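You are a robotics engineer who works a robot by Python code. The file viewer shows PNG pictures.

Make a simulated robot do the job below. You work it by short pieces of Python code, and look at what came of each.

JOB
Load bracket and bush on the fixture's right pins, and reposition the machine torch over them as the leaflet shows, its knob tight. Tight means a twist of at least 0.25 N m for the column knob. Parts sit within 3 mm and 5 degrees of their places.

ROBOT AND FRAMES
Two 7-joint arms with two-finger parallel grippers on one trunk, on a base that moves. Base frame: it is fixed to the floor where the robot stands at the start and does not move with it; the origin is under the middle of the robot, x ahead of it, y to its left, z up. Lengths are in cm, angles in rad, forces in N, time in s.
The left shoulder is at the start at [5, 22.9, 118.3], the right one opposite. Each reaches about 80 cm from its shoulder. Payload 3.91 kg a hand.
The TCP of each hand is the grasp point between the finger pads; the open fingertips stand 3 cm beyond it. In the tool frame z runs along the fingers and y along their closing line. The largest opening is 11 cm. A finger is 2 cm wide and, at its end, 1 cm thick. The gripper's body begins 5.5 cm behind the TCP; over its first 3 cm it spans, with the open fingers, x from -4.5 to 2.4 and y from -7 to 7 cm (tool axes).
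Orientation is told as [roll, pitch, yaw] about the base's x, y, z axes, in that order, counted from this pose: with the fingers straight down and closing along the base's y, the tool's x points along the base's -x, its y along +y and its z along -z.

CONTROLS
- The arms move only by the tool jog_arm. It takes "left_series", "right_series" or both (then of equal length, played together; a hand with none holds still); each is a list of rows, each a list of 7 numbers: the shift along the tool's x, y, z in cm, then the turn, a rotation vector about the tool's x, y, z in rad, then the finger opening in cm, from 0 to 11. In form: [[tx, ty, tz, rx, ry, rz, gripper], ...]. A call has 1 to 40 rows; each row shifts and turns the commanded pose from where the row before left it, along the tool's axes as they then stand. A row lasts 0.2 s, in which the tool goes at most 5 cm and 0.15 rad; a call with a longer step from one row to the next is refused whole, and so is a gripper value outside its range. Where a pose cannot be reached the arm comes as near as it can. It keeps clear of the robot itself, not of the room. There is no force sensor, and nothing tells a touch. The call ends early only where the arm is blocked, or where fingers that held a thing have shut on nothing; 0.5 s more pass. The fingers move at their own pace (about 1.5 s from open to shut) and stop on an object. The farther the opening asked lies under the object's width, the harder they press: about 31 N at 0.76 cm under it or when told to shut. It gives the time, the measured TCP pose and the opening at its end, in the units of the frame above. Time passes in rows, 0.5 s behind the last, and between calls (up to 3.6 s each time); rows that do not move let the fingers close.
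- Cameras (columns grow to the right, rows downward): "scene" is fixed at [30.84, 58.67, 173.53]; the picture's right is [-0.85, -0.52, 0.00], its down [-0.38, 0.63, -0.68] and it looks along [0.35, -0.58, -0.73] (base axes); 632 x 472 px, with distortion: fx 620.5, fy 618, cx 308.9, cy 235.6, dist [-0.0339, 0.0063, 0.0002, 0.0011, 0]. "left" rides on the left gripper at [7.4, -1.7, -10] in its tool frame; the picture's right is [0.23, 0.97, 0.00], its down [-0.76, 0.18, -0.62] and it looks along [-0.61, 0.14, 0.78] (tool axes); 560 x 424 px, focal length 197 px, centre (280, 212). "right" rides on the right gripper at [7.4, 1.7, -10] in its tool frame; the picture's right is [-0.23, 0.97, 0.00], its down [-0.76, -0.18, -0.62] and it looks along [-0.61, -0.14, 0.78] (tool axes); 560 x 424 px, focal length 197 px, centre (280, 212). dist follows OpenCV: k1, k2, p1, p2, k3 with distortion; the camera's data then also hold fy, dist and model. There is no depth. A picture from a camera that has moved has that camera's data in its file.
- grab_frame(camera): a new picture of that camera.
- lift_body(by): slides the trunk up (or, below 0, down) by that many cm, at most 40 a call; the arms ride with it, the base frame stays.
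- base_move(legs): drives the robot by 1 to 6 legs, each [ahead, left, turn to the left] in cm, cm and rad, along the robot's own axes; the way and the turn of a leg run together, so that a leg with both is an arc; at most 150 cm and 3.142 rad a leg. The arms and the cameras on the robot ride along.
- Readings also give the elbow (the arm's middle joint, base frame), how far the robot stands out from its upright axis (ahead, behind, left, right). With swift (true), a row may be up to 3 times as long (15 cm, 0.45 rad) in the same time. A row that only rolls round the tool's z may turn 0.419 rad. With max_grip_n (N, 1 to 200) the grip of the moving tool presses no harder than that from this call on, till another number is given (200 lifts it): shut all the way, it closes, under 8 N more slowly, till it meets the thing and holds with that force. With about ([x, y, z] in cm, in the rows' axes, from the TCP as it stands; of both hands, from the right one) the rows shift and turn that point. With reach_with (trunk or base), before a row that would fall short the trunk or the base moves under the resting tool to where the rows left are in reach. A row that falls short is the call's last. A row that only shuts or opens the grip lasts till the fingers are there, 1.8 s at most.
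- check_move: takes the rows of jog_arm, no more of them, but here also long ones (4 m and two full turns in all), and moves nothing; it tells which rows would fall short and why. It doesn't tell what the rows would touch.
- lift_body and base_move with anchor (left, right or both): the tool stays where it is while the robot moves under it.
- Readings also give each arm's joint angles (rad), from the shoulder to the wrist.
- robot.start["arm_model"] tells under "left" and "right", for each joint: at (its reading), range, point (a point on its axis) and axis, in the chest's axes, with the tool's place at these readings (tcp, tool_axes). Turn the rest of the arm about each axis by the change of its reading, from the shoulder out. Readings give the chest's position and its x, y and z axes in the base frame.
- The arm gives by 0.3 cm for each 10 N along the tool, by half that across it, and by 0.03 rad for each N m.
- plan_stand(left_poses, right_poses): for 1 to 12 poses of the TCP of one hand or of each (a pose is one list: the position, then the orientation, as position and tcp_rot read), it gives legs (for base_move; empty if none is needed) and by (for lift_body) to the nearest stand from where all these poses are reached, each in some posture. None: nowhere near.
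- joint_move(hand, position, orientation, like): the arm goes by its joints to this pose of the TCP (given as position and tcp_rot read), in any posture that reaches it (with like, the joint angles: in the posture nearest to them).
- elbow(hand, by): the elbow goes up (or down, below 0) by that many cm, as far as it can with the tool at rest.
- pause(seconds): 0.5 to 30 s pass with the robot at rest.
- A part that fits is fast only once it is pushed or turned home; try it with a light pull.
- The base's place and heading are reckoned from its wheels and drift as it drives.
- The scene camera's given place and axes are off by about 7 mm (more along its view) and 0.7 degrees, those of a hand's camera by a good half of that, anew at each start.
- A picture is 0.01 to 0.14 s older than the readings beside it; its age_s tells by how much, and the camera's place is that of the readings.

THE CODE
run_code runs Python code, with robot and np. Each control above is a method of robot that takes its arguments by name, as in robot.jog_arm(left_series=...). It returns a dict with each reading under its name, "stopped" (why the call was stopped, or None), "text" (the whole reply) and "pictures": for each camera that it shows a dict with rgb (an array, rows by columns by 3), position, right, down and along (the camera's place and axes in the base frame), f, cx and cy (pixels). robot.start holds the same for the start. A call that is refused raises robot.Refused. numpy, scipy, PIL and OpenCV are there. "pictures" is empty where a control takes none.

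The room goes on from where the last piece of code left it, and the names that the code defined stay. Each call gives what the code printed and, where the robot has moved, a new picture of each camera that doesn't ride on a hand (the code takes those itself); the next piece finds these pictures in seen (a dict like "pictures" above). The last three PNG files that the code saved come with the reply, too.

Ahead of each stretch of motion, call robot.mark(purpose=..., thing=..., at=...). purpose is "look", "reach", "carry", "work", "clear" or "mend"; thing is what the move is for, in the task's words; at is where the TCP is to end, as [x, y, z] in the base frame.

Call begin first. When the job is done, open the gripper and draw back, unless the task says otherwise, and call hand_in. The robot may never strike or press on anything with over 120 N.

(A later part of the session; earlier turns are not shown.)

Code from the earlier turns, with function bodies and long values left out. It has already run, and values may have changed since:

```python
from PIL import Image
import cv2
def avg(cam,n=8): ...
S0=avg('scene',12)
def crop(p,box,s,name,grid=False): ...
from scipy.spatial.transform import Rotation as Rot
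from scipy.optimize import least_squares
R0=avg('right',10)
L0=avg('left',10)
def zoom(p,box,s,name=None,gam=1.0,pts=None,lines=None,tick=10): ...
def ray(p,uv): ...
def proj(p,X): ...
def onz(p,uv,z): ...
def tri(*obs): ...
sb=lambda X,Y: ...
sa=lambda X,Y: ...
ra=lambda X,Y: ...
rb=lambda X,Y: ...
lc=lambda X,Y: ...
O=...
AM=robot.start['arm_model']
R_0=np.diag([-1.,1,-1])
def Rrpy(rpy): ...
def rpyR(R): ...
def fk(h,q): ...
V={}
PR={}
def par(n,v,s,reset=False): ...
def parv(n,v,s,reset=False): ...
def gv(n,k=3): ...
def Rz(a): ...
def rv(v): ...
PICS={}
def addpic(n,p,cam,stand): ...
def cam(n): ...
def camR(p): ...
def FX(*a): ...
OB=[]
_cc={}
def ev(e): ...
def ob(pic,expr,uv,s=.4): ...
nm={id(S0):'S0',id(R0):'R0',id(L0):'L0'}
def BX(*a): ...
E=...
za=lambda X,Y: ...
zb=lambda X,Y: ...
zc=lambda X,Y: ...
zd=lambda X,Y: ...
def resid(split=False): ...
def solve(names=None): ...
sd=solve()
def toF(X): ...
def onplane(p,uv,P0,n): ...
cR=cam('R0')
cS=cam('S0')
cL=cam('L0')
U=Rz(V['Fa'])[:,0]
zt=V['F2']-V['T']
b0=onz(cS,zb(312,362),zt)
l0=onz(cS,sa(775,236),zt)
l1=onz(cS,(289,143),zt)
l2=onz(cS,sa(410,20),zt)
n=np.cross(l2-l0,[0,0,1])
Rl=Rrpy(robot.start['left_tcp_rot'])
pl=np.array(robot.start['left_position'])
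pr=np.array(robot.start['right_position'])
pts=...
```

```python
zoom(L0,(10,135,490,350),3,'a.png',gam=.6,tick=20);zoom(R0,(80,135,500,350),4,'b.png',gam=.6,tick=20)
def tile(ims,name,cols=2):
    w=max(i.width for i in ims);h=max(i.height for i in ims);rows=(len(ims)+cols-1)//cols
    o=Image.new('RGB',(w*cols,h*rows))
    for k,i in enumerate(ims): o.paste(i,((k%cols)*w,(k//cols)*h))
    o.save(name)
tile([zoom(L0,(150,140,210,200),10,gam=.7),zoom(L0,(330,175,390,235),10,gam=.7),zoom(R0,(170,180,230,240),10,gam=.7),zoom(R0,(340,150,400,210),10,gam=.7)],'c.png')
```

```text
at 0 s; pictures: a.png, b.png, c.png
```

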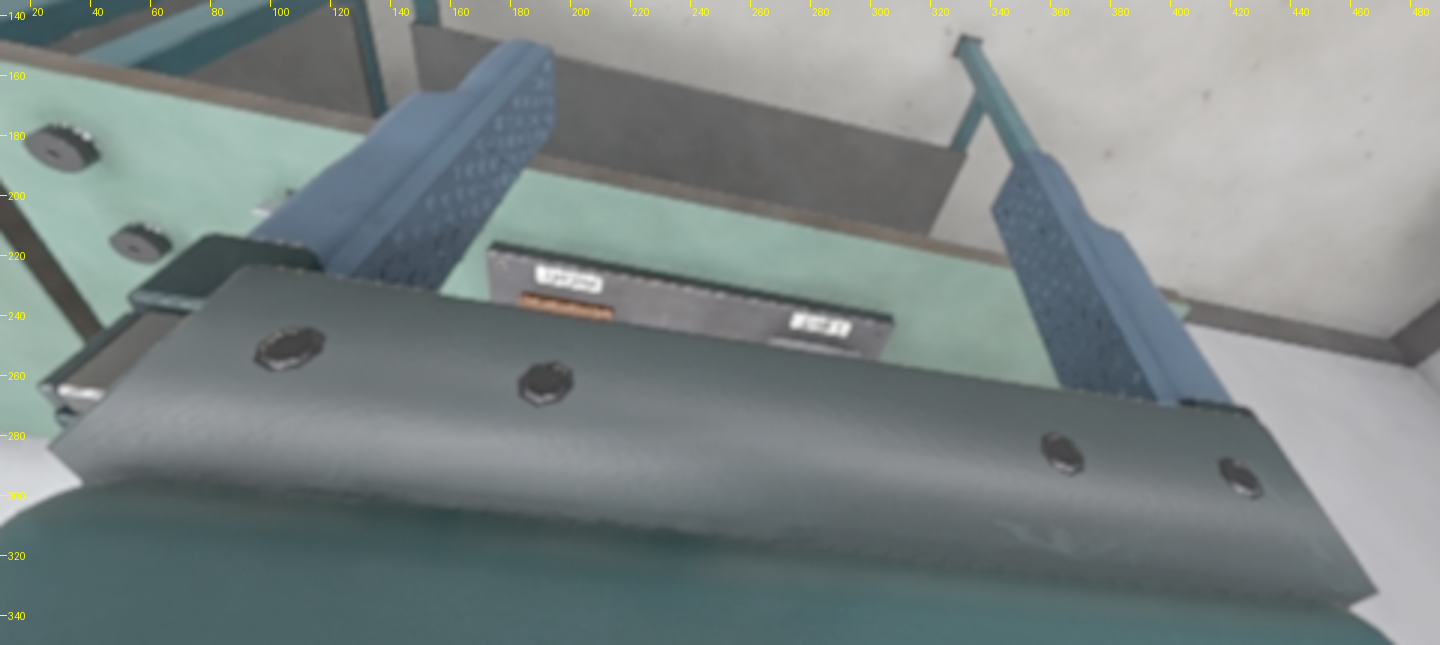

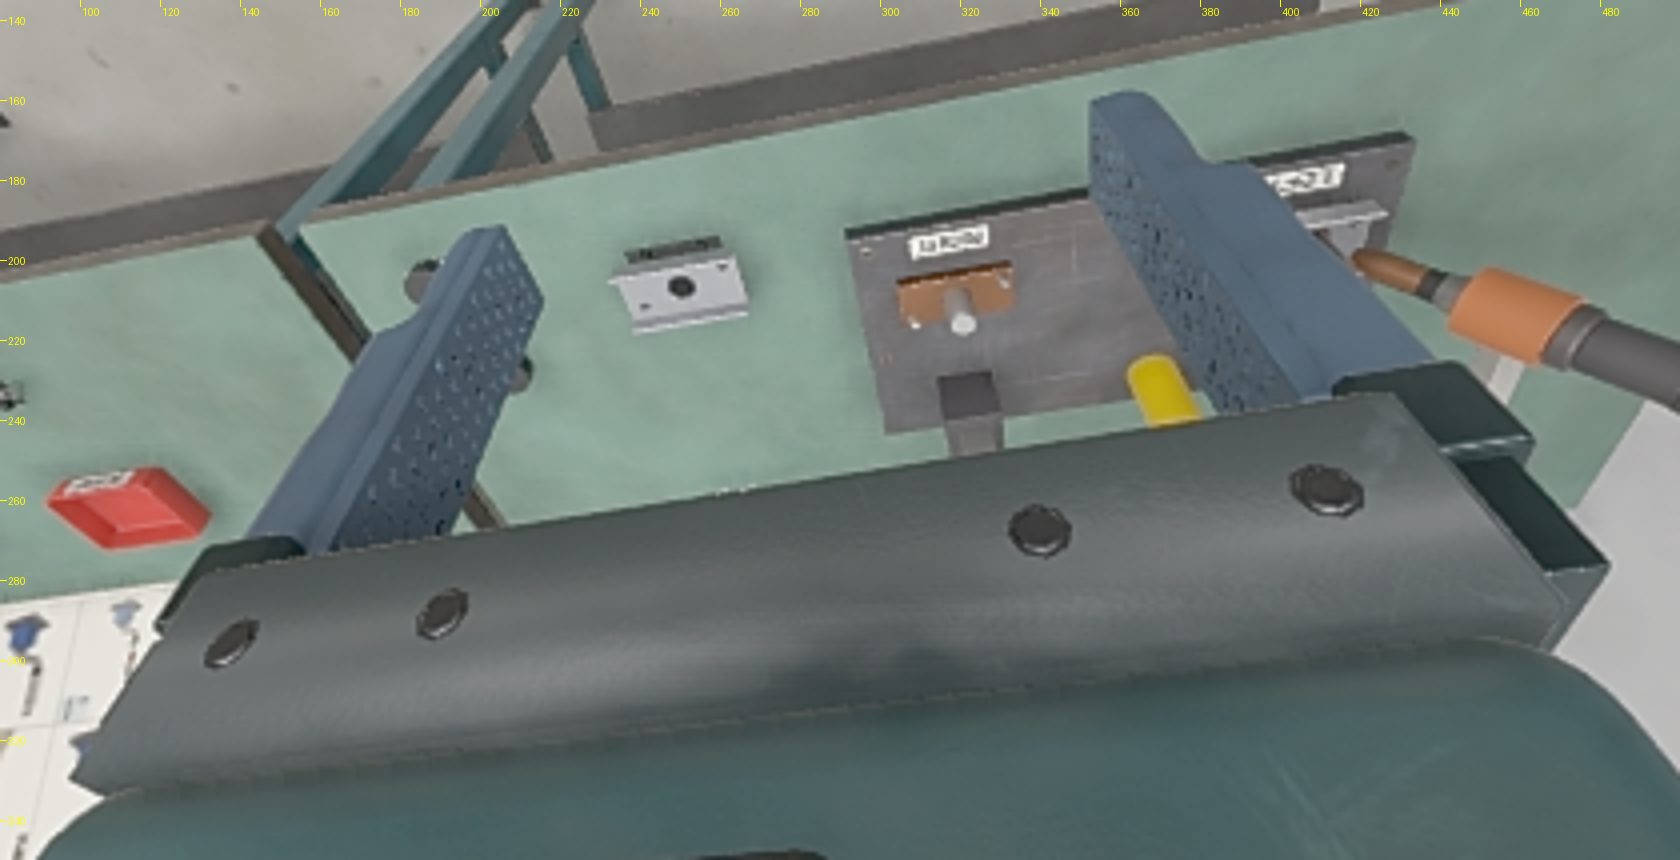

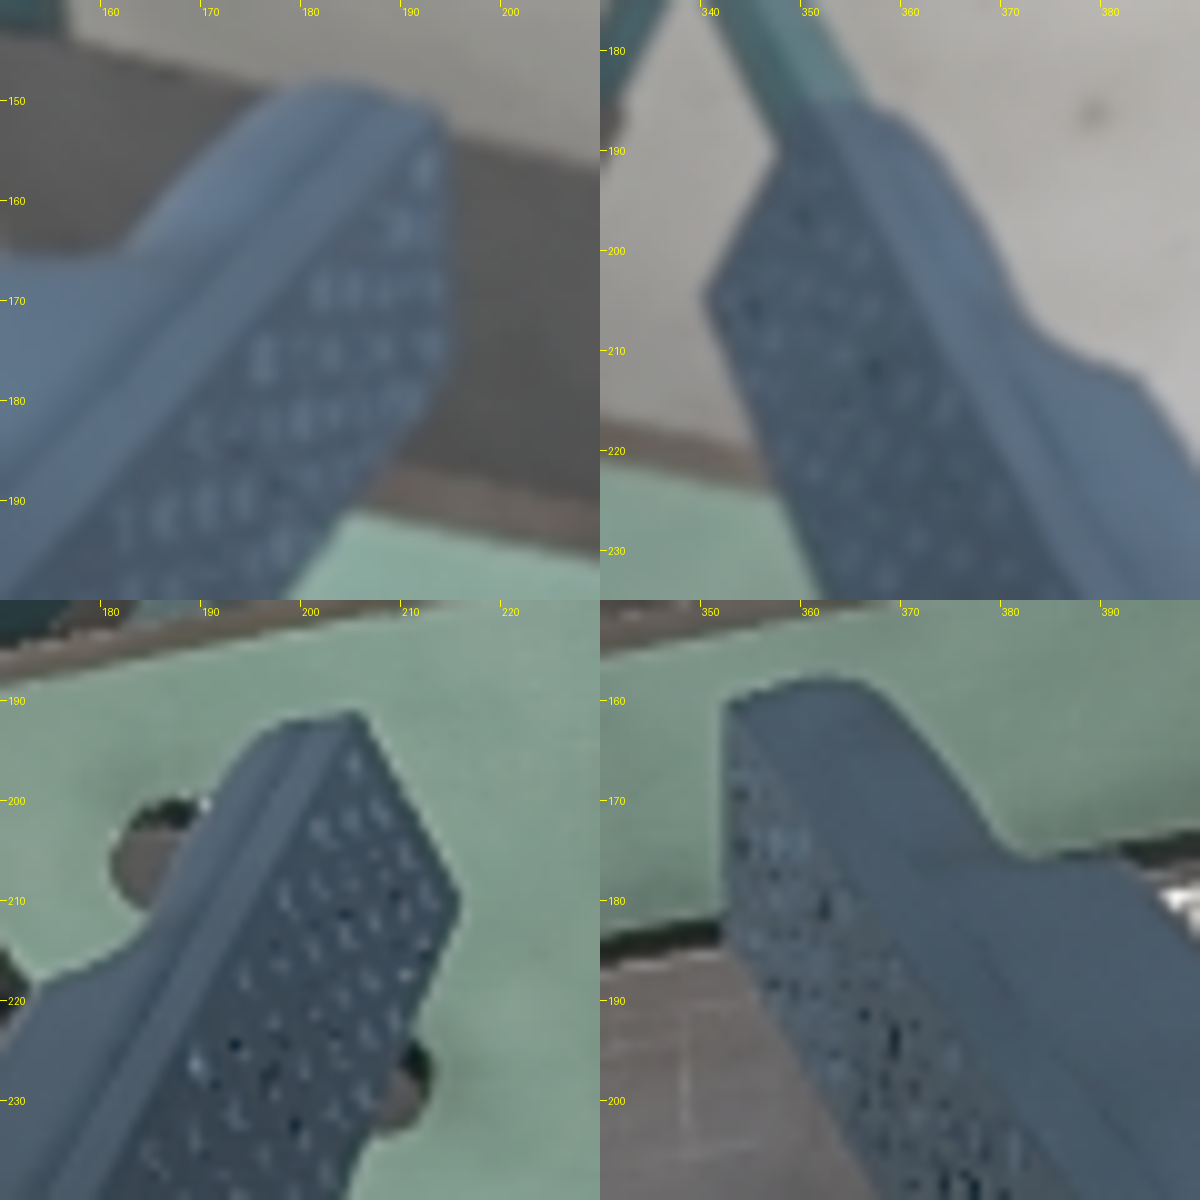

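```python
Rr=Rrpy(robot.start['right_tcp_rot'])
Ml=Rl.T@camR(L0);Mr=Rr.T@camR(R0);print(Ml,Mr)
def mount(sg):
    al=np.array([-0.6064,0.1418*-sg,0.7825]);al/=np.linalg.norm(al)
    r=np.cross(al,[0,0,1]);r/=np.linalg.norm(r);d=np.cross(al,r)
    return np.array([7.4,1.7*sg,-10.]),np.c_[r,d,al]
MT={'left':mount(-1),'right':mount(1)};print(MT)
for n,h,p in[('TL','left',L0),('TR','right',R0)]:
    t,R=MT[h];q=dict(p);q.update(position=t,R=R);addpic(n,q,h,'st0');parv(n+'_t',[0,0,0],1e-3);parv(n+'_r',[0,0,0],1e-5)
par('gx',2.4,.1);par('gz',-5.5,.1);par('gy',5.6,1);par('gz2',-7.7,1);par('gsx',2.5,.3);par('gsz',-6.7,1);par('gs1',2.3,1);par('gs2',4.6,1);par('fz',3,.1);par('fx',1,.1);par('fy',5.51,.03)
la=lambda X,Y:(10+X/3,135+Y/3);lb=lambda X,Y:(80+X/4,135+Y/4)
n0=len(OB)
for e,a,b in [('[gx,-gy,gz]',(243,266),(206,571)),('[gx,gy,gz]',(1254,415),(1393,392)),('[gx,-gy,gz2]',(46,447),(68,778)),('[gx,gy,gz2]',(1381,592),(1566,603)),('[gsx,-gs2,gsz]',(289,348),(231,643)),('[gsx,-gs1,gsz]',(545,383),(442,613)),('[gsx,gs1,gsz]',(1062,453),(1039,530)),('[gsx,gs2,gsz]',(1240,478),(1327,490))]:
    ob('TL',e,la(*a),.5);ob('TR',e,lb(*b),.5)
for e,a,b in [('[fx,-fy,fz]',(194.6,151),(205.7,190.7)),('[-fx,-fy,fz]',(195.3,177),(216.2,210.2)),('[fx,fy,fz]',(350.7,184.4),(352.2,160.2)),('[-fx,fy,fz]',(339.8,204.4),(352.2,184.3))]:
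    ob('TL',e,a,.4);ob('TR',e,b,.4)
sd=solve()
def show(pre=None,sd=None):
    print('  '.join(f'{n}={V[n]:.3f}'+(f'({sd[n]:.3f})' if sd and n in sd else '') for n in V if pre is None or n.startswith(tuple(pre))))
show(['left','right','scene','g','f','F','B','K'],sd)
for o,r in list(zip(OB,resid(True)))[n0:]: print(o[:2],r*o[3])
```

```text
[[ 0.228 -0.762 -0.606]
 [ 0.974  0.179  0.141]
 [ 0.001 -0.622  0.783]] [[-0.23  -0.762 -0.605]
 [ 0.973 -0.18  -0.143]
 [ 0.    -0.622  0.783]]
{'left': (array([  7.4,  -1.7, -10. ]), array([[ 0.228, -0.762, -0.606],
       [ 0.974,  0.178,  0.142],
       [-0.   , -0.623,  0.782]])), 'right': (array([  7.4,   1.7, -10. ]), array([[-0.228, -0.762, -0.606],
       [ 0.974, -0.178, -0.142],
       [ 0.   , -0.623,  0.782]]))}
scene_t0=-0.279(0.357)  scene_t1=0.175(0.290)  scene_t2=1.498(0.509)  scene_r0=-0.006(0.003)  scene_r1=-0.000(0.003)  scene_r2=-0.010(0.003)  left_t0=0.405(0.027)  left_t1=0.122(0.061)  left_t2=0.588(0.084)  left_r0=-0.003(0.003)  left_r1=-0.000(0.002)  left_r2=0.001(0.001)  right_t0=0.083(0.037)  right_t1=-0.208(0.062)  right_t2=-0.217(0.088)  right_r0=0.002(0.003)  right_r1=0.005(0.002)  right_r2=0.001(0.001)  F0=68.188(0.395)  F1=-1.304(0.140)  F2=87.529(0.443)  Fa=-0.025(0.003)  B0=63.024(0.384)  B1=-23.131(0.291)  B2=87.184(0.501)  Ba=-0.025(0.007)  K10=58.389(0.417)  K11=-43.995(0.592)  K20=69.030(0.503)  K21=-42.272(0.566)  gx=2.211(0.057)  gz=-5.473(0.076)  gy=5.517(0.062)  gz2=-7.358(0.078)  gsx=2.299(0.063)  gsz=-6.374(0.080)  gs1=2.508(0.033)  gs2=4.572(0.058)  fz=2.930(0.079)  fx=0.973(0.014)  fy=5.527(0.030)
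('TL', '[gx,-gy,gz]') [ 1.356 -0.309]
('TR', '[gx,-gy,gz]') [-0.374  0.322]
('TL', '[gx,gy,gz]') [2.384 1.289]
('TR', '[gx,gy,gz]') [-0.838 -0.268]
('TL', '[gx,-gy,gz2]') [-0.37   0.153]
('TR', '[gx,-gy,gz2]') [ 0.112 -0.297]
('TL', '[gx,gy,gz2]') [-0.835 -0.44 ]
('TR', '[gx,gy,gz2]') [0.582 0.145]
('TL', '[gsx,-gs2,gsz]') [-0.133  0.23 ]
('TR', '[gsx,-gs2,gsz]') [-0.075 -0.208]
('TL', '[gsx,-gs1,gsz]') [-0.068  0.069]
('TR', '[gsx,-gs1,gsz]') [ 0.124 -0.037]
('TL', '[gsx,gs1,gsz]') [-0.037 -0.04 ]
('TR', '[gsx,gs1,gsz]') [0.08 0.06]
('TL', '[gsx,gs2,gsz]') [ 0.135 -0.356]
('TR', '[gsx,gs2,gsz]') [-0.207  0.134]
('TL', '[fx,-fy,fz]') [-0.207 -0.118]
('TR', '[fx,-fy,fz]') [0.129 0.294]
('TL', '[-fx,-fy,fz]') [ 0.135 -0.235]
('TR', '[-fx,-fy,fz]') [0.219 0.128]
('TL', '[fx,fy,fz]') [-0.205 -0.277]
('TR', '[fx,fy,fz]') [0.031 0.079]
('TL', '[-fx,fy,fz]') [-0.21   0.483]
('TR', '[-fx,fy,fz]') [ 0.103 -0.299]
at 0 s; pictures: none, as the robot has not moved
```

```python
OB[:]=[(p,e,uv,(3 if (p=='TL' and e.endswith(',gz]')) else s)) for p,e,uv,s in OB]
sd=solve();cR=cam('R0');cS=cam('S0');cL=cam('L0')
print('cable',onplane(cS,(0,368),FX(0,0,0),U),onplane(cS,(40,370.5),FX(0,0,0),U))
g=R0['rgb'].astype(float).mean(2)
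def wid(prof):
    bg=np.linspace(prof[:2].mean(),prof[-2:].mean(),len(prof));a=(bg-prof)/(bg-prof.min()-6);a=np.clip(a,-.2,1.1);return a.sum(),(a*(np.arange(len(a))+.5)).sum()/a.sum()
for col in(558,550,543):
    w,c=wid(g[282:300,col]);a=ray(cR,(col+.5,282+c-w/2))[1];b=ray(cR,(col+.5,282+c+w/2))[1];print(w,cR['position']+a*1.0/np.linalg.norm(a-b))
for row in(315,322,330,335):
    w,c=wid(g[row,502:518]);a=ray(cR,(502+c-w/2,row+.5))[1];b=ray(cR,(502+c+w/2,row+.5))[1];print(w,cR['position']+a*1.0/np.linalg.norm(a-b))
def Rt(az,tilt=0,roll=0):
    "fingers lean by tilt (deg) toward azimuth az; roll about the fingers"
    return Rz(np.radians(az))@rv([0,-np.radians(tilt),0])@R_0@Rz(np.radians(roll))
def lg(R): return Rot.from_matrix(R).as_rotvec()
def ik(h,p,R,chest,q0,ez=None,w=.02):
    rg=np.array(AM[h]['range'])
    def f(q):
        a,B,pts=fk(h,q);r=np.r_[a+chest-p,20*lg(B.T@R),w*(q-q0)]
        if ez is not None: r=np.r_[r,.05*(pts[3][2]+chest[2]-ez)]
        return r
    r=least_squares(f,np.clip(q0,rg[:,0]+.01,rg[:,1]-.01),bounds=(rg[:,0],rg[:,1]));a,B,pts=fk(h,r.x)
    return r.x,np.linalg.norm(r.fun[:6]),pts[3]+chest,pts[5]+chest
def sim(h,q,chest,poses):
    q=np.array(q)
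    for nme,p,R in poses:
        a,B,_=fk(h,q);a=a+chest;w=lg(B.T@R)
        for s in np.linspace(0,1,9)[1:]: q,e,el,wr=ik(h,a+(np.array(p)-a)*s,B@rv(w*s),chest,q)
        print(h,nme,q.round(2),'err',round(e,2),'el',el.round(0),'wr',wr.round(0))
ch=np.array([35,2,118.3])
sim('right',robot.start['right_joint angles'],ch,[('br',[63,-23,89.5],Rt(-90)),('pin',[68,-1.3,91],Rt(-90)),('sp',[80,25,98],Rt(0,40)),('spup',[80,25,109],Rt(0,40)),('sp2',[79.5,-1.6,98],Rt(0,40)),('kn',[69,-42,89],Rt(0)),('kn2',[80.3,-1.6,106],Rt(0))])
sim('left',robot.start['left_joint angles'],ch,[('bushpre',[92,22,108],Rt(-35,30)),('bush',[104.7,18.8,90],Rt(-35,30)),('pin',[68,-1.3,94],Rt(-60,30)),('hub',[81,25,102],Rt(-90)),('hubup',[81,25,114],Rt(-90)),('hub2',[80.3,-1.6,102],Rt(-90))])
```

```text
cable [ 69.532  48.465 123.799] [ 69.459  45.679 119.392]
3.255208333333333 [103.123  67.706 106.345]
3.4550901891818455 [ 98.088  61.264 108.111]
3.5733381013100396 [ 95.532  57.166 109.216]
4.467825391397185 [107.71   51.799 110.753]
4.7959630298752245 [103.125  46.926 114.239]
5.045534763749158 [100.536  43.644 117.076]
4.469125642656246 [110.641  49.245 115.338]
right br [ 1.49  1.24 -1.92  2.43 -1.92  1.32 -0.34] err 0.0 el [ 52. -50. 117.] wr [ 63. -23. 109.]
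right pin [ 1.46  0.39 -1.75  2.05 -1.76  1.42  0.11] err 0.0 el [ 69. -31. 115.] wr [ 68.  -1. 110.]
right sp [ 1.37 -0.4  -1.57  1.22 -2.48  1.56 -1.54] err 1.37 el [ 67.  -7. 113.] wr [ 68.  23. 113.]
right spup [ 1.76 -0.4  -1.57  1.22 -2.09  1.55 -1.53] err 1.36 el [ 67.  -7. 123.] wr [ 68.  23. 124.]
right sp2 [ 1.63  0.38 -1.83  2.1  -2.33  1.48 -1.31] err 0.0 el [ 69. -31. 120.] wr [ 67.  -2. 113.]
right kn [ 1.66  1.56 -2.01  1.96 -1.71  1.25 -2.72] err 0.0 el [ 42. -52. 118.] wr [ 69. -42. 108.]
right kn2 [ 1.84  0.34 -1.7   1.61 -1.32  1.52 -1.9 ] err 0.0 el [ 69. -29. 126.] wr [ 80.  -2. 125.]
left bushpre [ 1.48  0.83 -1.25  1.63  1.44 -1.31  0.17] err 0.0 el [ 62.  47. 117.] wr [ 84.  27. 124.]
left bush [ 1.27  0.35 -1.31  0.76  1.4  -0.96 -0.27] err 0.0 el [ 69.  34. 110.] wr [ 97.  24. 106.]
left pin [ 1.16  0.45 -1.49  2.23  0.88 -1.31  0.71] err 0.0 el [ 66.  37. 107.] wr [ 63.   7. 110.]
left hub [ 1.49  0.87 -1.38  1.8   1.55 -1.71 -0.65] err 0.0 el [ 61.  47. 117.] wr [ 81.  25. 121.]
left hubup [ 1.7   0.81 -1.28  1.69  1.71 -1.94 -0.65] err 0.0 el [ 63.  46. 122.] wr [ 81.  25. 133.]
left hub2 [ 1.54  0.13 -1.45  1.45  1.53 -1.68 -0.25] err 0.0 el [ 71.  27. 118.] wr [ 80.  -2. 121.]
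at 0 s; pictures: none, as the robot has not moved
```

```python
ST=dict(robot.start);CMD={};GR={'left':11,'right':11}
def meas(h): return np.array(ST[h+'_position'],float),Rrpy(ST[h+'_tcp_rot'])
def sync(*hs):
    for h in hs or('left','right'): CMD[h]=meas(h)
sync()
def rep(r,hs=('left','right')):
    ST.update({k:v for k,v in r.items() if k!='pictures'})
    print('t',r.get('time'),'stopped',r['stopped'],'base',r.get('robot x, y, heading'),'chest',r.get('chest position'))
    for h in hs:
        p,R=meas(h);print(' ',h,p,ST[h+'_tcp_rot'],'g',ST[h+'_grip_width'],'dev',(p-CMD[h][0]).round(2),lg(R@CMD[h][1].T),'\n     q',ST[h+'_joint angles'],'el',ST[h+'_elbow'])
def path(h,wps,v=4.,w=.13,sm=3):
    p,R=CMD[h];K=[(p,R,GR[h])];T=[0]
    for wp in wps:
        a,B,g=K[-1];p=a if wp[0] is None else np.array(wp[0],float);R=B if len(wp)<2 or wp[1] is None else wp[1];g2=g if len(wp)<3 or wp[2] is None else wp[2]
        vv=wp[3] if len(wp)>3 else v
        K.append((p,R,g2));T.append(T[-1]+max(np.linalg.norm(p-a)/vv,np.linalg.norm(lg(B.T@R))/w,1e-3))
    return K,np.array(T),sm
def sample(K,T,sm,n):
    T=T*(n-(sm-1))/T[-1]
    def at(t):
        t=np.clip(t,0,T[-1]);i=min(np.searchsorted(T,t,'right')-1,len(T)-2);s=(t-T[i])/(T[i+1]-T[i]);a,b=K[i],K[i+1]
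        return a[0]+(b[0]-a[0])*s,a[1]@rv(lg(a[1].T@b[1])*s),a[2]+(b[2]-a[2])*s
    out=[]
    for k in range(1,n+1):
        S=[at(t) for t in np.linspace(k-(sm-1),k,9)];Rm=S[4][1]
        out.append((np.mean([s[0] for s in S],0),Rm@rv(np.mean([lg(Rm.T@s[1]) for s in S],0)),float(np.mean([s[2] for s in S]))))
    return out
def rows(h,poses):
    p,R=CMD[h];out=[]
    for a,B,g in poses:
        out.append([*map(float,R.T@(a-p)),*map(float,lg(R.T@B)),round(float(np.clip(g,0,11)),2)]);p,R=a,B
    return out
LAST={}
def go(left=None,right=None,v=4.,w=.13,sm=3,check=False,**kw):
    PP={h:path(h,x,v,w,sm) for h,x in(('left',left),('right',right)) if x}
    n=max(int(np.ceil(x[1][-1]-1e-6)) for x in PP.values())+sm-1
    PS={h:sample(*x,n) for h,x in PP.items()};a={h+'_series':rows(h,x) for h,x in PS.items()}
    c=robot.check_move(**a)
    if check or 'every row is in reach' not in c['text']: print('NOT MOVED',n,c['text']);return False
    r=robot.jog_arm(**a,**kw);LAST['r']=r
    for h,x in PS.items(): CMD[h]=x[-1][:2];GR[h]=x[-1][2]
    rep(r,list(PS))
    if r['stopped']: print(r['text']);sync(*PS);return False
    return True
def grip(h,g,**kw):
    r=robot.jog_arm(**{h+'_series':[[0,0,0,0,0,0,g]]},**kw);GR[h]=g;rep(r,[h]);return r
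STAND=['st0']
def drive(x,y,th=0,**kw):
    x0,y0,t0=ST['robot x, y, heading'];d=Rz(-t0)@[x-x0,y-y0,0]
    r=robot.base_move(legs=[[float(d[0]),float(d[1]),float(th-t0) if abs(th-t0)>.03 else 0.]],**kw);ST.update(r);sync();rep(r)
    n=f'st{len(STAND)}';parv(n+'_',gv(STAND[-1]+'_'),[.5,.5,.008]);STAND.append(n);return r
def snap(n,c,k=6):
    p=avg(c,k);addpic(n,p,c,'st0' if c=='scene' else STAND[-1]);return p
B=gv('B')
robot.mark(purpose='reach',thing='bracket',at=[B[0],B[1],90])
r=drive(14,0);print(r['text'])
go(right=[([B[0],B[1],99],Rt(-90+np.degrees(V['Ba'])),8.5)])
print(LAST['r']['text'],LAST['r']['pictures'].keys())
R1=snap('R1','right');zoom(R1,(0,0,560,330),3,'a.png',gam=.8,tick=20)
L1=snap('L1','left');zoom(L1,(0,0,560,330),3,'b.png',gam=.8,tick=20)
```

```text
t 1.6 stopped None base [14.23, 0.11, -0.001] chest [14.08, -0.0, 118.24]
  left [ 39.25  14.17 121.33] [0.001, 0.0, -0.001] g 11.02 dev [0. 0. 0.] [0. 0. 0.] 
     q [1.976, 0.717, -1.107, 2.208, 2.293, -1.918, 1.7] el [41.11, 42.18, 128.73]
  right [ 48.57  -6.78 129.31] [0.001, -0.001, 0.0] g 11.02 dev [0. 0. 0.] [0. 0. 0.] 
     q [2.142, 0.394, -1.272, 1.611, -0.963, 2.011, -1.703] el [43.31, -32.99, 134.98]
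time: 1.6
left_position: [39.25, 14.17, 121.33]
left_tcp_rot: [0.001, 0.0, -0.001]
left_grip_width: 11.02
left_joint angles: [1.976, 0.717, -1.107, 2.208, 2.293, -1.918, 1.7]
left_elbow: [41.11, 42.18, 128.73]
right_position: [48.57, -6.78, 129.31]
right_tcp_rot: [0.001, -0.001, 0.0]
right_grip_width: 11.02
right_joint angles: [2.142, 0.394, -1.272, 1.611, -0.963, 2.011, -1.703]
right_elbow: [43.31, -32.99, 134.98]
trunk travel left (down, up): [-40.3, 10.0]
robot x, y, heading: [14.23, 0.11, -0.001]
stands out: [39.1, 29.5, 48.8, 39.7]
chest position: [14.08, -0.0, 118.24]
chest axes: [[1.0, -0.0011, -0.0006], [0.0011, 1.0, -0.0001], [0.0006, 0.0001, 1.0]]
t 5.1 stopped None base [14.08, 0.24, -0.003] chest [14.08, -0.01, 118.28]
  right [ 63.07 -23.32  99.19] [-0.004, 0.0, -1.601] g 8.71 dev [ 0.02 -0.16  0.19] [ 0.     0.004 -0.005] 
     q [1.848, 0.782, -1.963, 1.663, -1.388, 1.365, -0.719] el [41.36, -43.42, 123.82]
time: 5.1
left_position: [39.24, 14.16, 121.35]
left_tcp_rot: [0.001, 0.0, -0.001]
left_grip_width: 11.02
left_joint angles: [1.976, 0.717, -1.107, 2.21, 2.293, -1.916, 1.7]
left_elbow: [41.48, 41.91, 128.91]
right_position: [63.07, -23.32, 99.19]
right_tcp_rot: [-0.004, 0.0, -1.601]
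right_grip_width: 8.71
right_joint angles: [1.848, 0.782, -1.963, 1.663, -1.388, 1.365, -0.719]
right_elbow: [41.36, -43.42, 123.82]
right joints allow a turn about the tool's z of: [3.84, -2.269]
trunk travel left (down, up): [-40.3, 10.0]
robot x, y, heading: [14.08, 0.24, -0.003]
stands out: [54.9, 29.5, 48.8, 50.6]
chest position: [14.08, -0.01, 118.28]
chest axes: [[1.0, -0.0011, 0.0], [0.0011, 1.0, 0.0], [0.0, 0.0, 1.0]] dict_keys([])
at 5 s; pictures: scene, a.png, b.png
```

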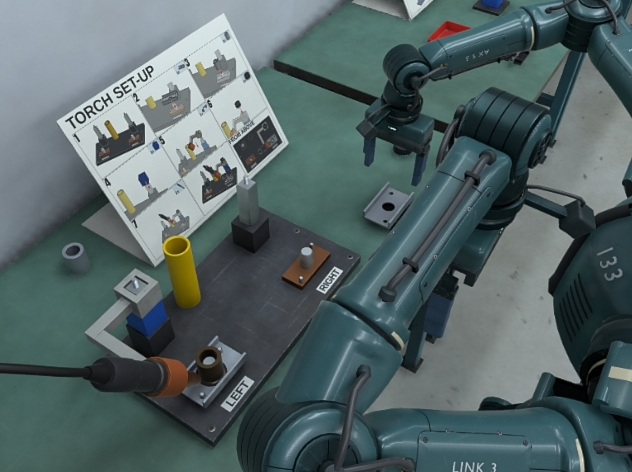

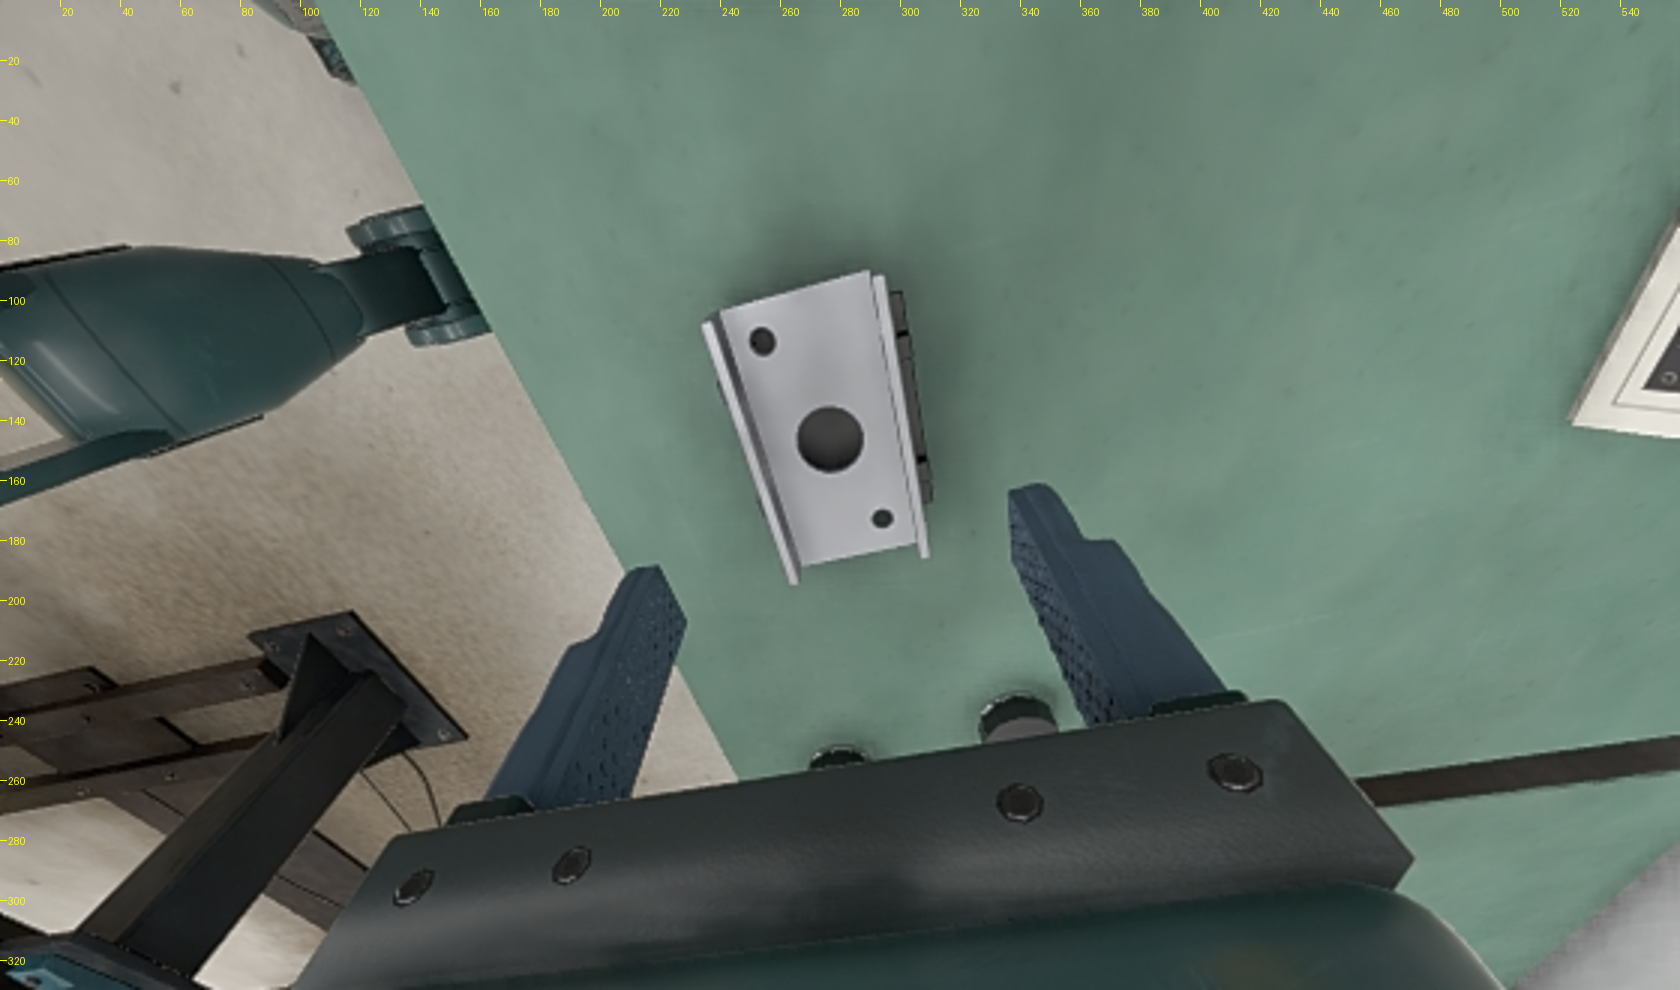

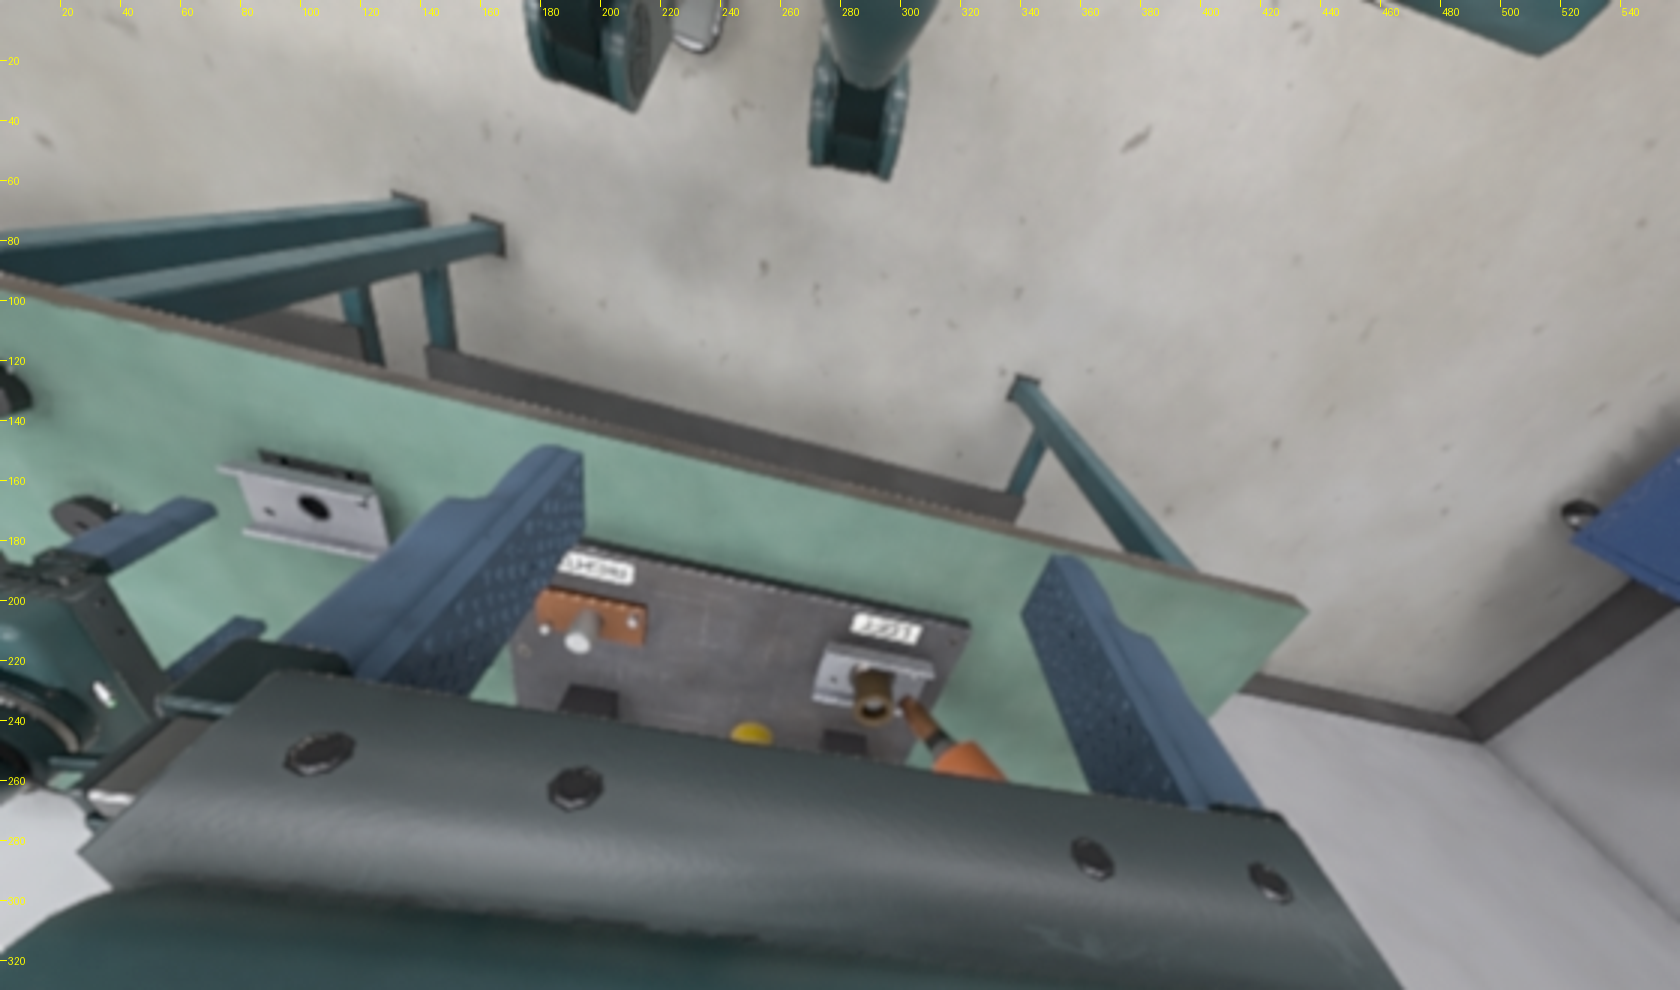

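```python
from scipy.ndimage import map_coordinates,gaussian_filter
def addpic(n,p,cam,stand):
    PICS[n]=dict(p=p,cam=cam,stand=stand,R=camR(p))
    if cam!='scene': parv(n+'_t',[0,0,0],.08);parv(n+'_r',[0,0,0],.002)
for n in['R0','L0','R1','L1']: parv(n+'_t',[0,0,0],.08);parv(n+'_r',[0,0,0],.002)
def seg(a,b,n=10,t0=.1,t1=.9): a=np.array(a,float);return a+np.outer(np.linspace(t0,t1,n),np.array(b)-a)
def circ(u,v,z,r,a0=0,a1=345,n=20):
    a=np.radians(np.linspace(a0,a1,n));return np.c_[u+r*np.cos(a),v+r*np.sin(a),z+0*a]
ED={}
def edge(pic,expr,r=2.,s=.5,thr=4):
    e=PICS[pic]
    if 'g' not in e: e['g']=gaussian_filter(e['p']['rgb'].astype(float),(.6,.6,0))
    uv=proj(cam(pic),ev(expr));t=np.gradient(uv,axis=0);t/=np.linalg.norm(t,axis=1)[:,None];n=np.c_[-t[:,1],t[:,0]]
    d=np.arange(-r-.5,r+.51,.1);idx=[];M=[]
    for i in range(len(uv)):
        if not(2<uv[i,0]<e['g'].shape[1]-2 and 2<uv[i,1]<e['g'].shape[0]-2): continue
        pr=0
        for k in(-.7,0,.7):
            q=uv[i]+k*t[i]+np.outer(d,n[i])-.5
            pr=pr+np.stack([map_coordinates(e['g'][...,c],[q[:,1],q[:,0]],order=1,mode='nearest') for c in range(3)],1)/3
        g=np.linalg.norm(pr[10:]-pr[:-10],axis=1);g=gaussian_filter(g,3,mode='nearest');j=g.argmax()
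        if 0<j<len(g)-1 and g[j]>thr: idx.append(i);M.append(uv[i]+n[i]*d[5:-5][j])
    if idx: ED[(pic,expr)]=(np.array(idx),n[idx],np.array(M),s)
    else: ED.pop((pic,expr),None)
ONLY=[None]
def resid(split=False):
    C={};out=[]
    for pic,e,uv,s in OB:
        if ONLY[0] and pic not in ONLY[0]: continue
        if pic not in C: C[pic]=cam(pic)
        out.append((proj(C[pic],ev(e))[0]-uv)/s)
    for (pic,e),(idx,n,M,s) in ED.items():
        if ONLY[0] and pic not in ONLY[0]: continue
        if pic not in C: C[pic]=cam(pic)
        out.append(((proj(C[pic],ev(e))[idx]-M)*n).sum(1)/s)
    return out if split else np.concatenate(out)
class Track(dict):
    log=None
    def __getitem__(s,k):
        v=dict.__getitem__(s,k)
        if s.log is not None: s.log.add(k)
        return v
V=Track(V)
def solve(names=None,pics=None,it=8):
    blocks=[(p,e,None,None,uv,s) for p,e,uv,s in OB]+[(p,e,*x) for (p,e),x in ED.items()]
    if pics: blocks=[b for b in blocks if b[0] in pics]
    dc={};de=[]
    for b in blocks:
        if b[0] not in dc: V.log=set();cam(b[0]);dc[b[0]]=V.log
        V.log=set();ev(b[1]);de.append(V.log)
    V.log=None
    used=set().union(*dc.values(),*de);names=[n for n in V if n in used and(names is None or n.startswith(tuple(names)))]
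    mu=np.array([PR[n][0] for n in names]);sg=np.array([PR[n][1] for n in names])
    def rb_(b,c,X):
        uv=proj(c,X);return (uv[0]-b[4])/b[5] if b[2] is None else ((uv[b[2]]-b[4])*b[3]).sum(1)/b[5]
    for k in range(it):
        C={p:cam(p) for p in dc};X=[ev(b[1]) for b in blocks];R=[rb_(b,C[b[0]],x) for b,x in zip(blocks,X)];off=np.cumsum([0]+[len(r) for r in R]);r=np.concatenate(R);J=np.zeros((len(r),len(names)))
        for j,n in enumerate(names):
            v=V[n];V[n]=v+1e-6;C2={p:cam(p) for p in dc if n in dc[p]}
            for i,b in enumerate(blocks):
                if b[0] in C2 or n in de[i]: J[off[i]:off[i+1],j]=(rb_(b,C2.get(b[0],C[b[0]]),ev(b[1]) if n in de[i] else X[i])-R[i])/1e-6*sg[j]
            V[n]=v
        w=1/np.sqrt(1+(r/1.5)**2);x=(np.array([V[n] for n in names])-mu)/sg
        H=J.T@(J*w[:,None])+np.eye(len(x));dx=-np.linalg.solve(H,J.T@(w*r)+x)
        for n,v in zip(names,mu+(x+dx)*sg): V[n]=float(v)
        if dx@H@dx<.02: break
    return dict(zip(names,np.sqrt(np.diag(np.linalg.inv(H)))*sg))
def over(pic,box,s,name=None,gam=.8,extra=(),tick=10):
    c=cam(pic);L=[proj(c,ev(e)) for (p,e) in ED if p==pic]+[proj(c,ev(e)) for e in extra]
    return zoom(PICS[pic]['p'],box,s,name,gam,pts=[proj(c,ev(e))[0] for p,e,_,_ in OB if p==pic],lines=L,tick=tick)
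def res(pics,th=.45):
    for p,e,uv,s in OB:
        if p in pics:
            r=proj(cam(p),ev(e))[0]-uv
            if np.abs(r).max()>2*th: print(p,e,r)
    for (p,e),(idx,n,M,s) in ED.items():
        if p in pics:
            r=((proj(cam(p),ev(e))[idx]-M)*n).sum(1)
            if np.sqrt((r**2).mean())>th: print(p,e,len(idx),r.mean().round(2),r.std().round(2))
t3=lambda X,Y:(X/3,Y/3)
for e,uv in [('BX(0,0,0)',(830,440)),('BX(-spu,spv,0)',(762,341.5)),('BX(spu,-spv,0)',(882.5,518.5)),('BX(bru,brv,brh)',(885,274)),('BX(-bru,brv,brh)',(701,324)),('BX(-bru,-brv,brh)',(790,586)),('BX(bru,-brv,brh)',(931,557))]: ob('R1',e,t3(*uv),.6)
for e,uv in [('BX(0,0,0)',(314,507)),('BX(spu,-spv,0)',(270,511)),('FX(0,0,pinh)',(578,642)),('FX(-spu,spv,sph)',(632,623)),('FX(spu,-spv,sph)',(544,629)),('FX(u0,v1,0)',(971,627)),('FX(scu,v0+si,0.1)',(524,650)),('FX(0,D,6)',(873,709)),('FX(cu-bw,-bw,0)',(568,684)),('FX(cu-bw,bw,0)',(618,690))]: ob('L1',e,t3(*uv),.6)
solve();par('hr',1.27,.3);par('hr2',.5,.2);par('bt',.4,.2)
def bracket_edges(X): return [f'{X}(circ(0,0,0,hr))',f'{X}(circ(-spu,spv,0,hr2,n=12,a1=330))',f'{X}(circ(spu,-spv,0,hr2,n=12,a1=330))',f'{X}(seg([-bru,-brv,brh],[-bru,brv,brh]))',f'{X}(seg([bru,-brv,brh],[bru,brv,brh]))',f'{X}(seg([-2.3,brv,0],[2.3,brv,0]))',f'{X}(seg([-2.3,-brv,0],[2.3,-brv,0]))']
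for k in range(2):
    for e in bracket_edges('BX'): edge('R1',e,1.5)
    sd=solve()
show(['left','right','scene','F','B','K','st1','h','br','sp','T'],sd);res(['R1','L1','S0','R0'])
over('R1',(220,80,330,200),9,'a.png')
```

```text
scene_t0=-0.196(0.295)  scene_t1=0.127(0.277)  scene_t2=1.590(0.367)  scene_r0=-0.006(0.002)  scene_r1=-0.000(0.002)  scene_r2=-0.010(0.003)  left_t0=0.402(0.023)  left_t1=0.114(0.054)  left_t2=0.602(0.079)  left_r0=-0.003(0.003)  left_r1=-0.000(0.002)  left_r2=0.000(0.001)  right_t0=0.072(0.032)  right_t1=-0.217(0.056)  right_t2=-0.202(0.083)  right_r0=0.002(0.003)  right_r1=0.006(0.002)  right_r2=0.001(0.001)  F0=68.078(0.229)  F1=-1.286(0.144)  F2=87.653(0.250)  Fa=-0.025(0.003)  hw=2.263(0.023)  hi=1.294(0.024)  hz1=14.498(0.113)  hz0=10.569(0.115)  spu=1.366(0.020)  spv=3.746(0.029)  sph=2.044(0.085)  T=1.877(0.108)  B0=62.900(0.205)  B1=-23.049(0.161)  B2=87.329(0.197)  Ba=-0.024(0.005)  K10=58.248(0.309)  K11=-43.744(0.507)  K20=68.849(0.364)  K21=-42.028(0.492)  TE0=68.917(0.257)  TE1=41.806(0.225)  TE2=113.861(0.196)  bru=2.890(0.025)  brv=5.016(0.038)  brh=1.415(0.059)  TL_t0=-0.000(0.001)  TL_t1=0.000(0.001)  TL_t2=0.000(0.001)  TL_r0=0.000(0.000)  TL_r1=-0.000(0.000)  TL_r2=-0.000(0.000)  TR_t0=0.000(0.001)  TR_t1=0.000(0.001)  TR_t2=-0.000(0.001)  TR_r0=-0.000(0.000)  TR_r1=0.000(0.000)  TR_r2=-0.000(0.000)  st1_0=0.012(0.187)  st1_1=0.209(0.201)  st1_2=0.000(0.004)  hr=1.246(0.016)  hr2=0.429(0.013)
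L1 FX(u0,v1,0) [0.35  1.076]
L1 FX(cu-bw,-bw,0) [ 0.599 -0.943]
R1 BX(circ(spu,-spv,0,hr2,n=12,a1=330)) 12 0.12 0.61
at 5 s; pictures: a.png
```

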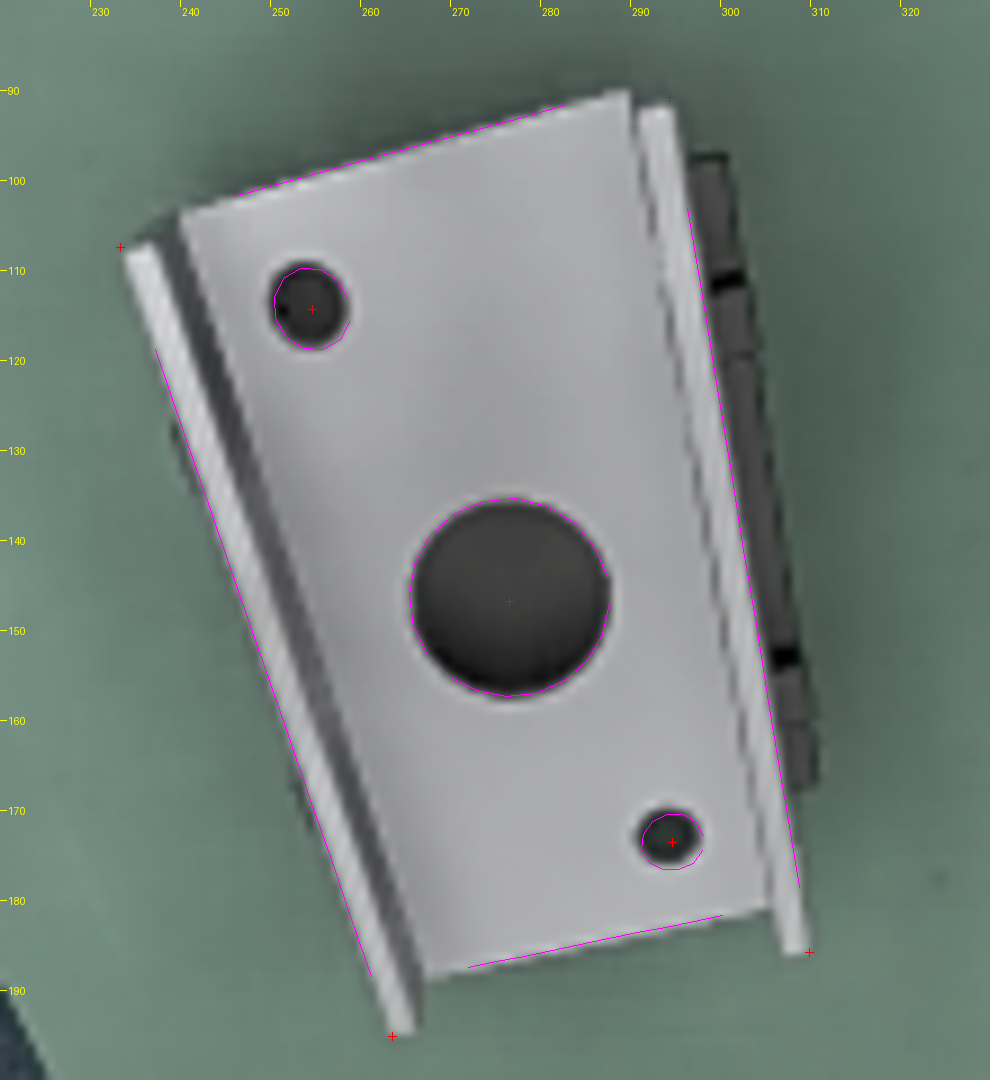

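```python
for n,v in dict(hau=-1.37,hav=3.75,hbu=1.37,hbv=-3.75,pau=-1.37,pav=3.75,pbu=1.37,pbv=-3.75).items(): par(n,v,.5)
def sub(e):
    if e.startswith('BX'): return e.replace('-spu,spv','hau,hav').replace('spu,-spv','hbu,hbv')
    return e.replace('-spu,spv','pau,pav').replace('spu,-spv','pbu,pbv').replace('-spu,D+spv','pau,D+pav').replace('spu,D-spv','pbu,D+pbv')
OB[:]=[(p,sub(e),uv,s) for p,e,uv,s in OB];ED.clear()
def bracket_edges(X): return [f'{X}(circ(0,0,0,hr))',f'{X}(circ(hau,hav,0,hr2,n=12,a1=330))',f'{X}(circ(hbu,hbv,0,hr2,n=12,a1=330))',f'{X}(seg([-bru,-brv,brh],[-bru,brv,brh]))',f'{X}(seg([bru,-brv,brh],[bru,brv,brh]))',f'{X}(seg([-2.3,brv,0],[2.3,brv,0]))',f'{X}(seg([-2.3,-brv,0],[2.3,-brv,0]))']
for k in range(2):
    for e in bracket_edges('BX'): edge('R1',e,1.5)
    sd=solve()
show(['F','B','st1','h','br','pa','pb','T'],sd);res(['R1','L1','S0','R0'])
def W2C(X):
    s=gv(STAND[-1]+'_');c0=np.array([30,0,0.]);return Rz(-s[2])@(np.array(X,float)-c0-[s[0],s[1],0])+c0
def C2W(X):
    s=gv(STAND[-1]+'_');c0=np.array([30,0,0.]);return Rz(s[2])@(np.array(X,float)-c0)+c0+[s[0],s[1],0]
def yawC(a): return np.degrees(a-V[STAND[-1]+'_2'])
print(W2C(gv('B')),yawC(V['Ba']),CMD['right'][0])
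def tool_of(p,h):
    t,M=MT[h];R=camR(p)@M.T;return p['position']-R@t,R
print(tool_of(R1,'right')[0],rpyR(tool_of(R1,'right')[1]),meas('right')[0])
```

```text
F0=68.121(0.232)  F1=-1.361(0.148)  F2=87.583(0.252)  Fa=-0.025(0.003)  hw=2.267(0.023)  hi=1.297(0.024)  hz1=14.490(0.113)  hz0=10.553(0.115)  padu=2.097(0.044)  padv=4.612(0.051)  padh=0.984(0.090)  T=1.872(0.107)  B0=62.940(0.206)  B1=-23.119(0.164)  B2=87.319(0.208)  Ba=-0.024(0.005)  TE0=68.954(0.257)  TE1=41.822(0.225)  TE2=113.836(0.196)  bru=2.897(0.026)  brv=5.036(0.042)  brh=1.384(0.061)  TL_t0=-0.000(0.001)  TL_t1=0.000(0.001)  TL_t2=0.000(0.001)  TL_r0=0.000(0.000)  TL_r1=-0.000(0.000)  TL_r2=-0.000(0.000)  TR_t0=0.000(0.001)  TR_t1=0.000(0.001)  TR_t2=-0.000(0.001)  TR_r0=-0.000(0.000)  TR_r1=0.000(0.000)  TR_r2=-0.000(0.000)  st1_0=0.059(0.188)  st1_1=0.176(0.200)  st1_2=0.001(0.004)  hr=1.249(0.016)  hr2=0.432(0.012)  hau=-1.410(0.027)  hav=3.829(0.037)  hbu=1.314(0.030)  hbv=-3.618(0.040)  pau=-1.431(0.097)  pav=3.903(0.082)  pbu=1.239(0.101)  pbv=-3.552(0.089)
L1 FX(u0,v1,0) [0.38  1.002]
L1 FX(cu-bw,-bw,0) [ 0.459 -0.971]
[ 62.868 -23.315  87.319] -1.4257757804256432 [ 63.052 -23.156  99.   ]
[ 63.101 -23.227  99.162] [-0.001 -0.    -1.6  ] [ 63.07 -23.32  99.19]
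at 5 s; pictures: none, as the robot has not moved
```

```python
b=W2C(gv('B'));Rb=Rt(-90+yawC(V['Ba']))
robot.mark(purpose='reach',thing='bracket',at=[b[0],b[1],89.9])
go(right=[([b[0],b[1],89.9],Rb,7.5)],v=2.5)
r=grip('right',0)
R2=snap('R2','right');over('R2',(200,100,380,260),6,'a.png',extra=bracket_edges('BX'))
```

```text
t 6.7 stopped None base [14.08, 0.24, -0.003] chest [14.08, -0.0, 118.27]
  right [ 62.81 -23.41  90.09] [-0.005, -0.003, -1.599] g 7.5 dev [-0.06 -0.1   0.19] [-0.003  0.005 -0.003] 
     q [1.688, 0.75, -2.035, 1.623, -1.497, 1.189, -0.707] el [42.43, -42.93, 120.0]
t 7.8 stopped None base [14.08, 0.24, -0.003] chest [14.09, -0.01, 118.27]
  right [ 62.88 -23.45  90.07] [-0.005, -0.003, -1.599] g 5.75 dev [ 0.01 -0.14  0.17] [-0.003  0.005 -0.003] 
     q [1.688, 0.752, -2.033, 1.623, -1.497, 1.19, -0.707] el [42.43, -42.93, 120.0]
at 8 s; pictures: scene, a.png
```

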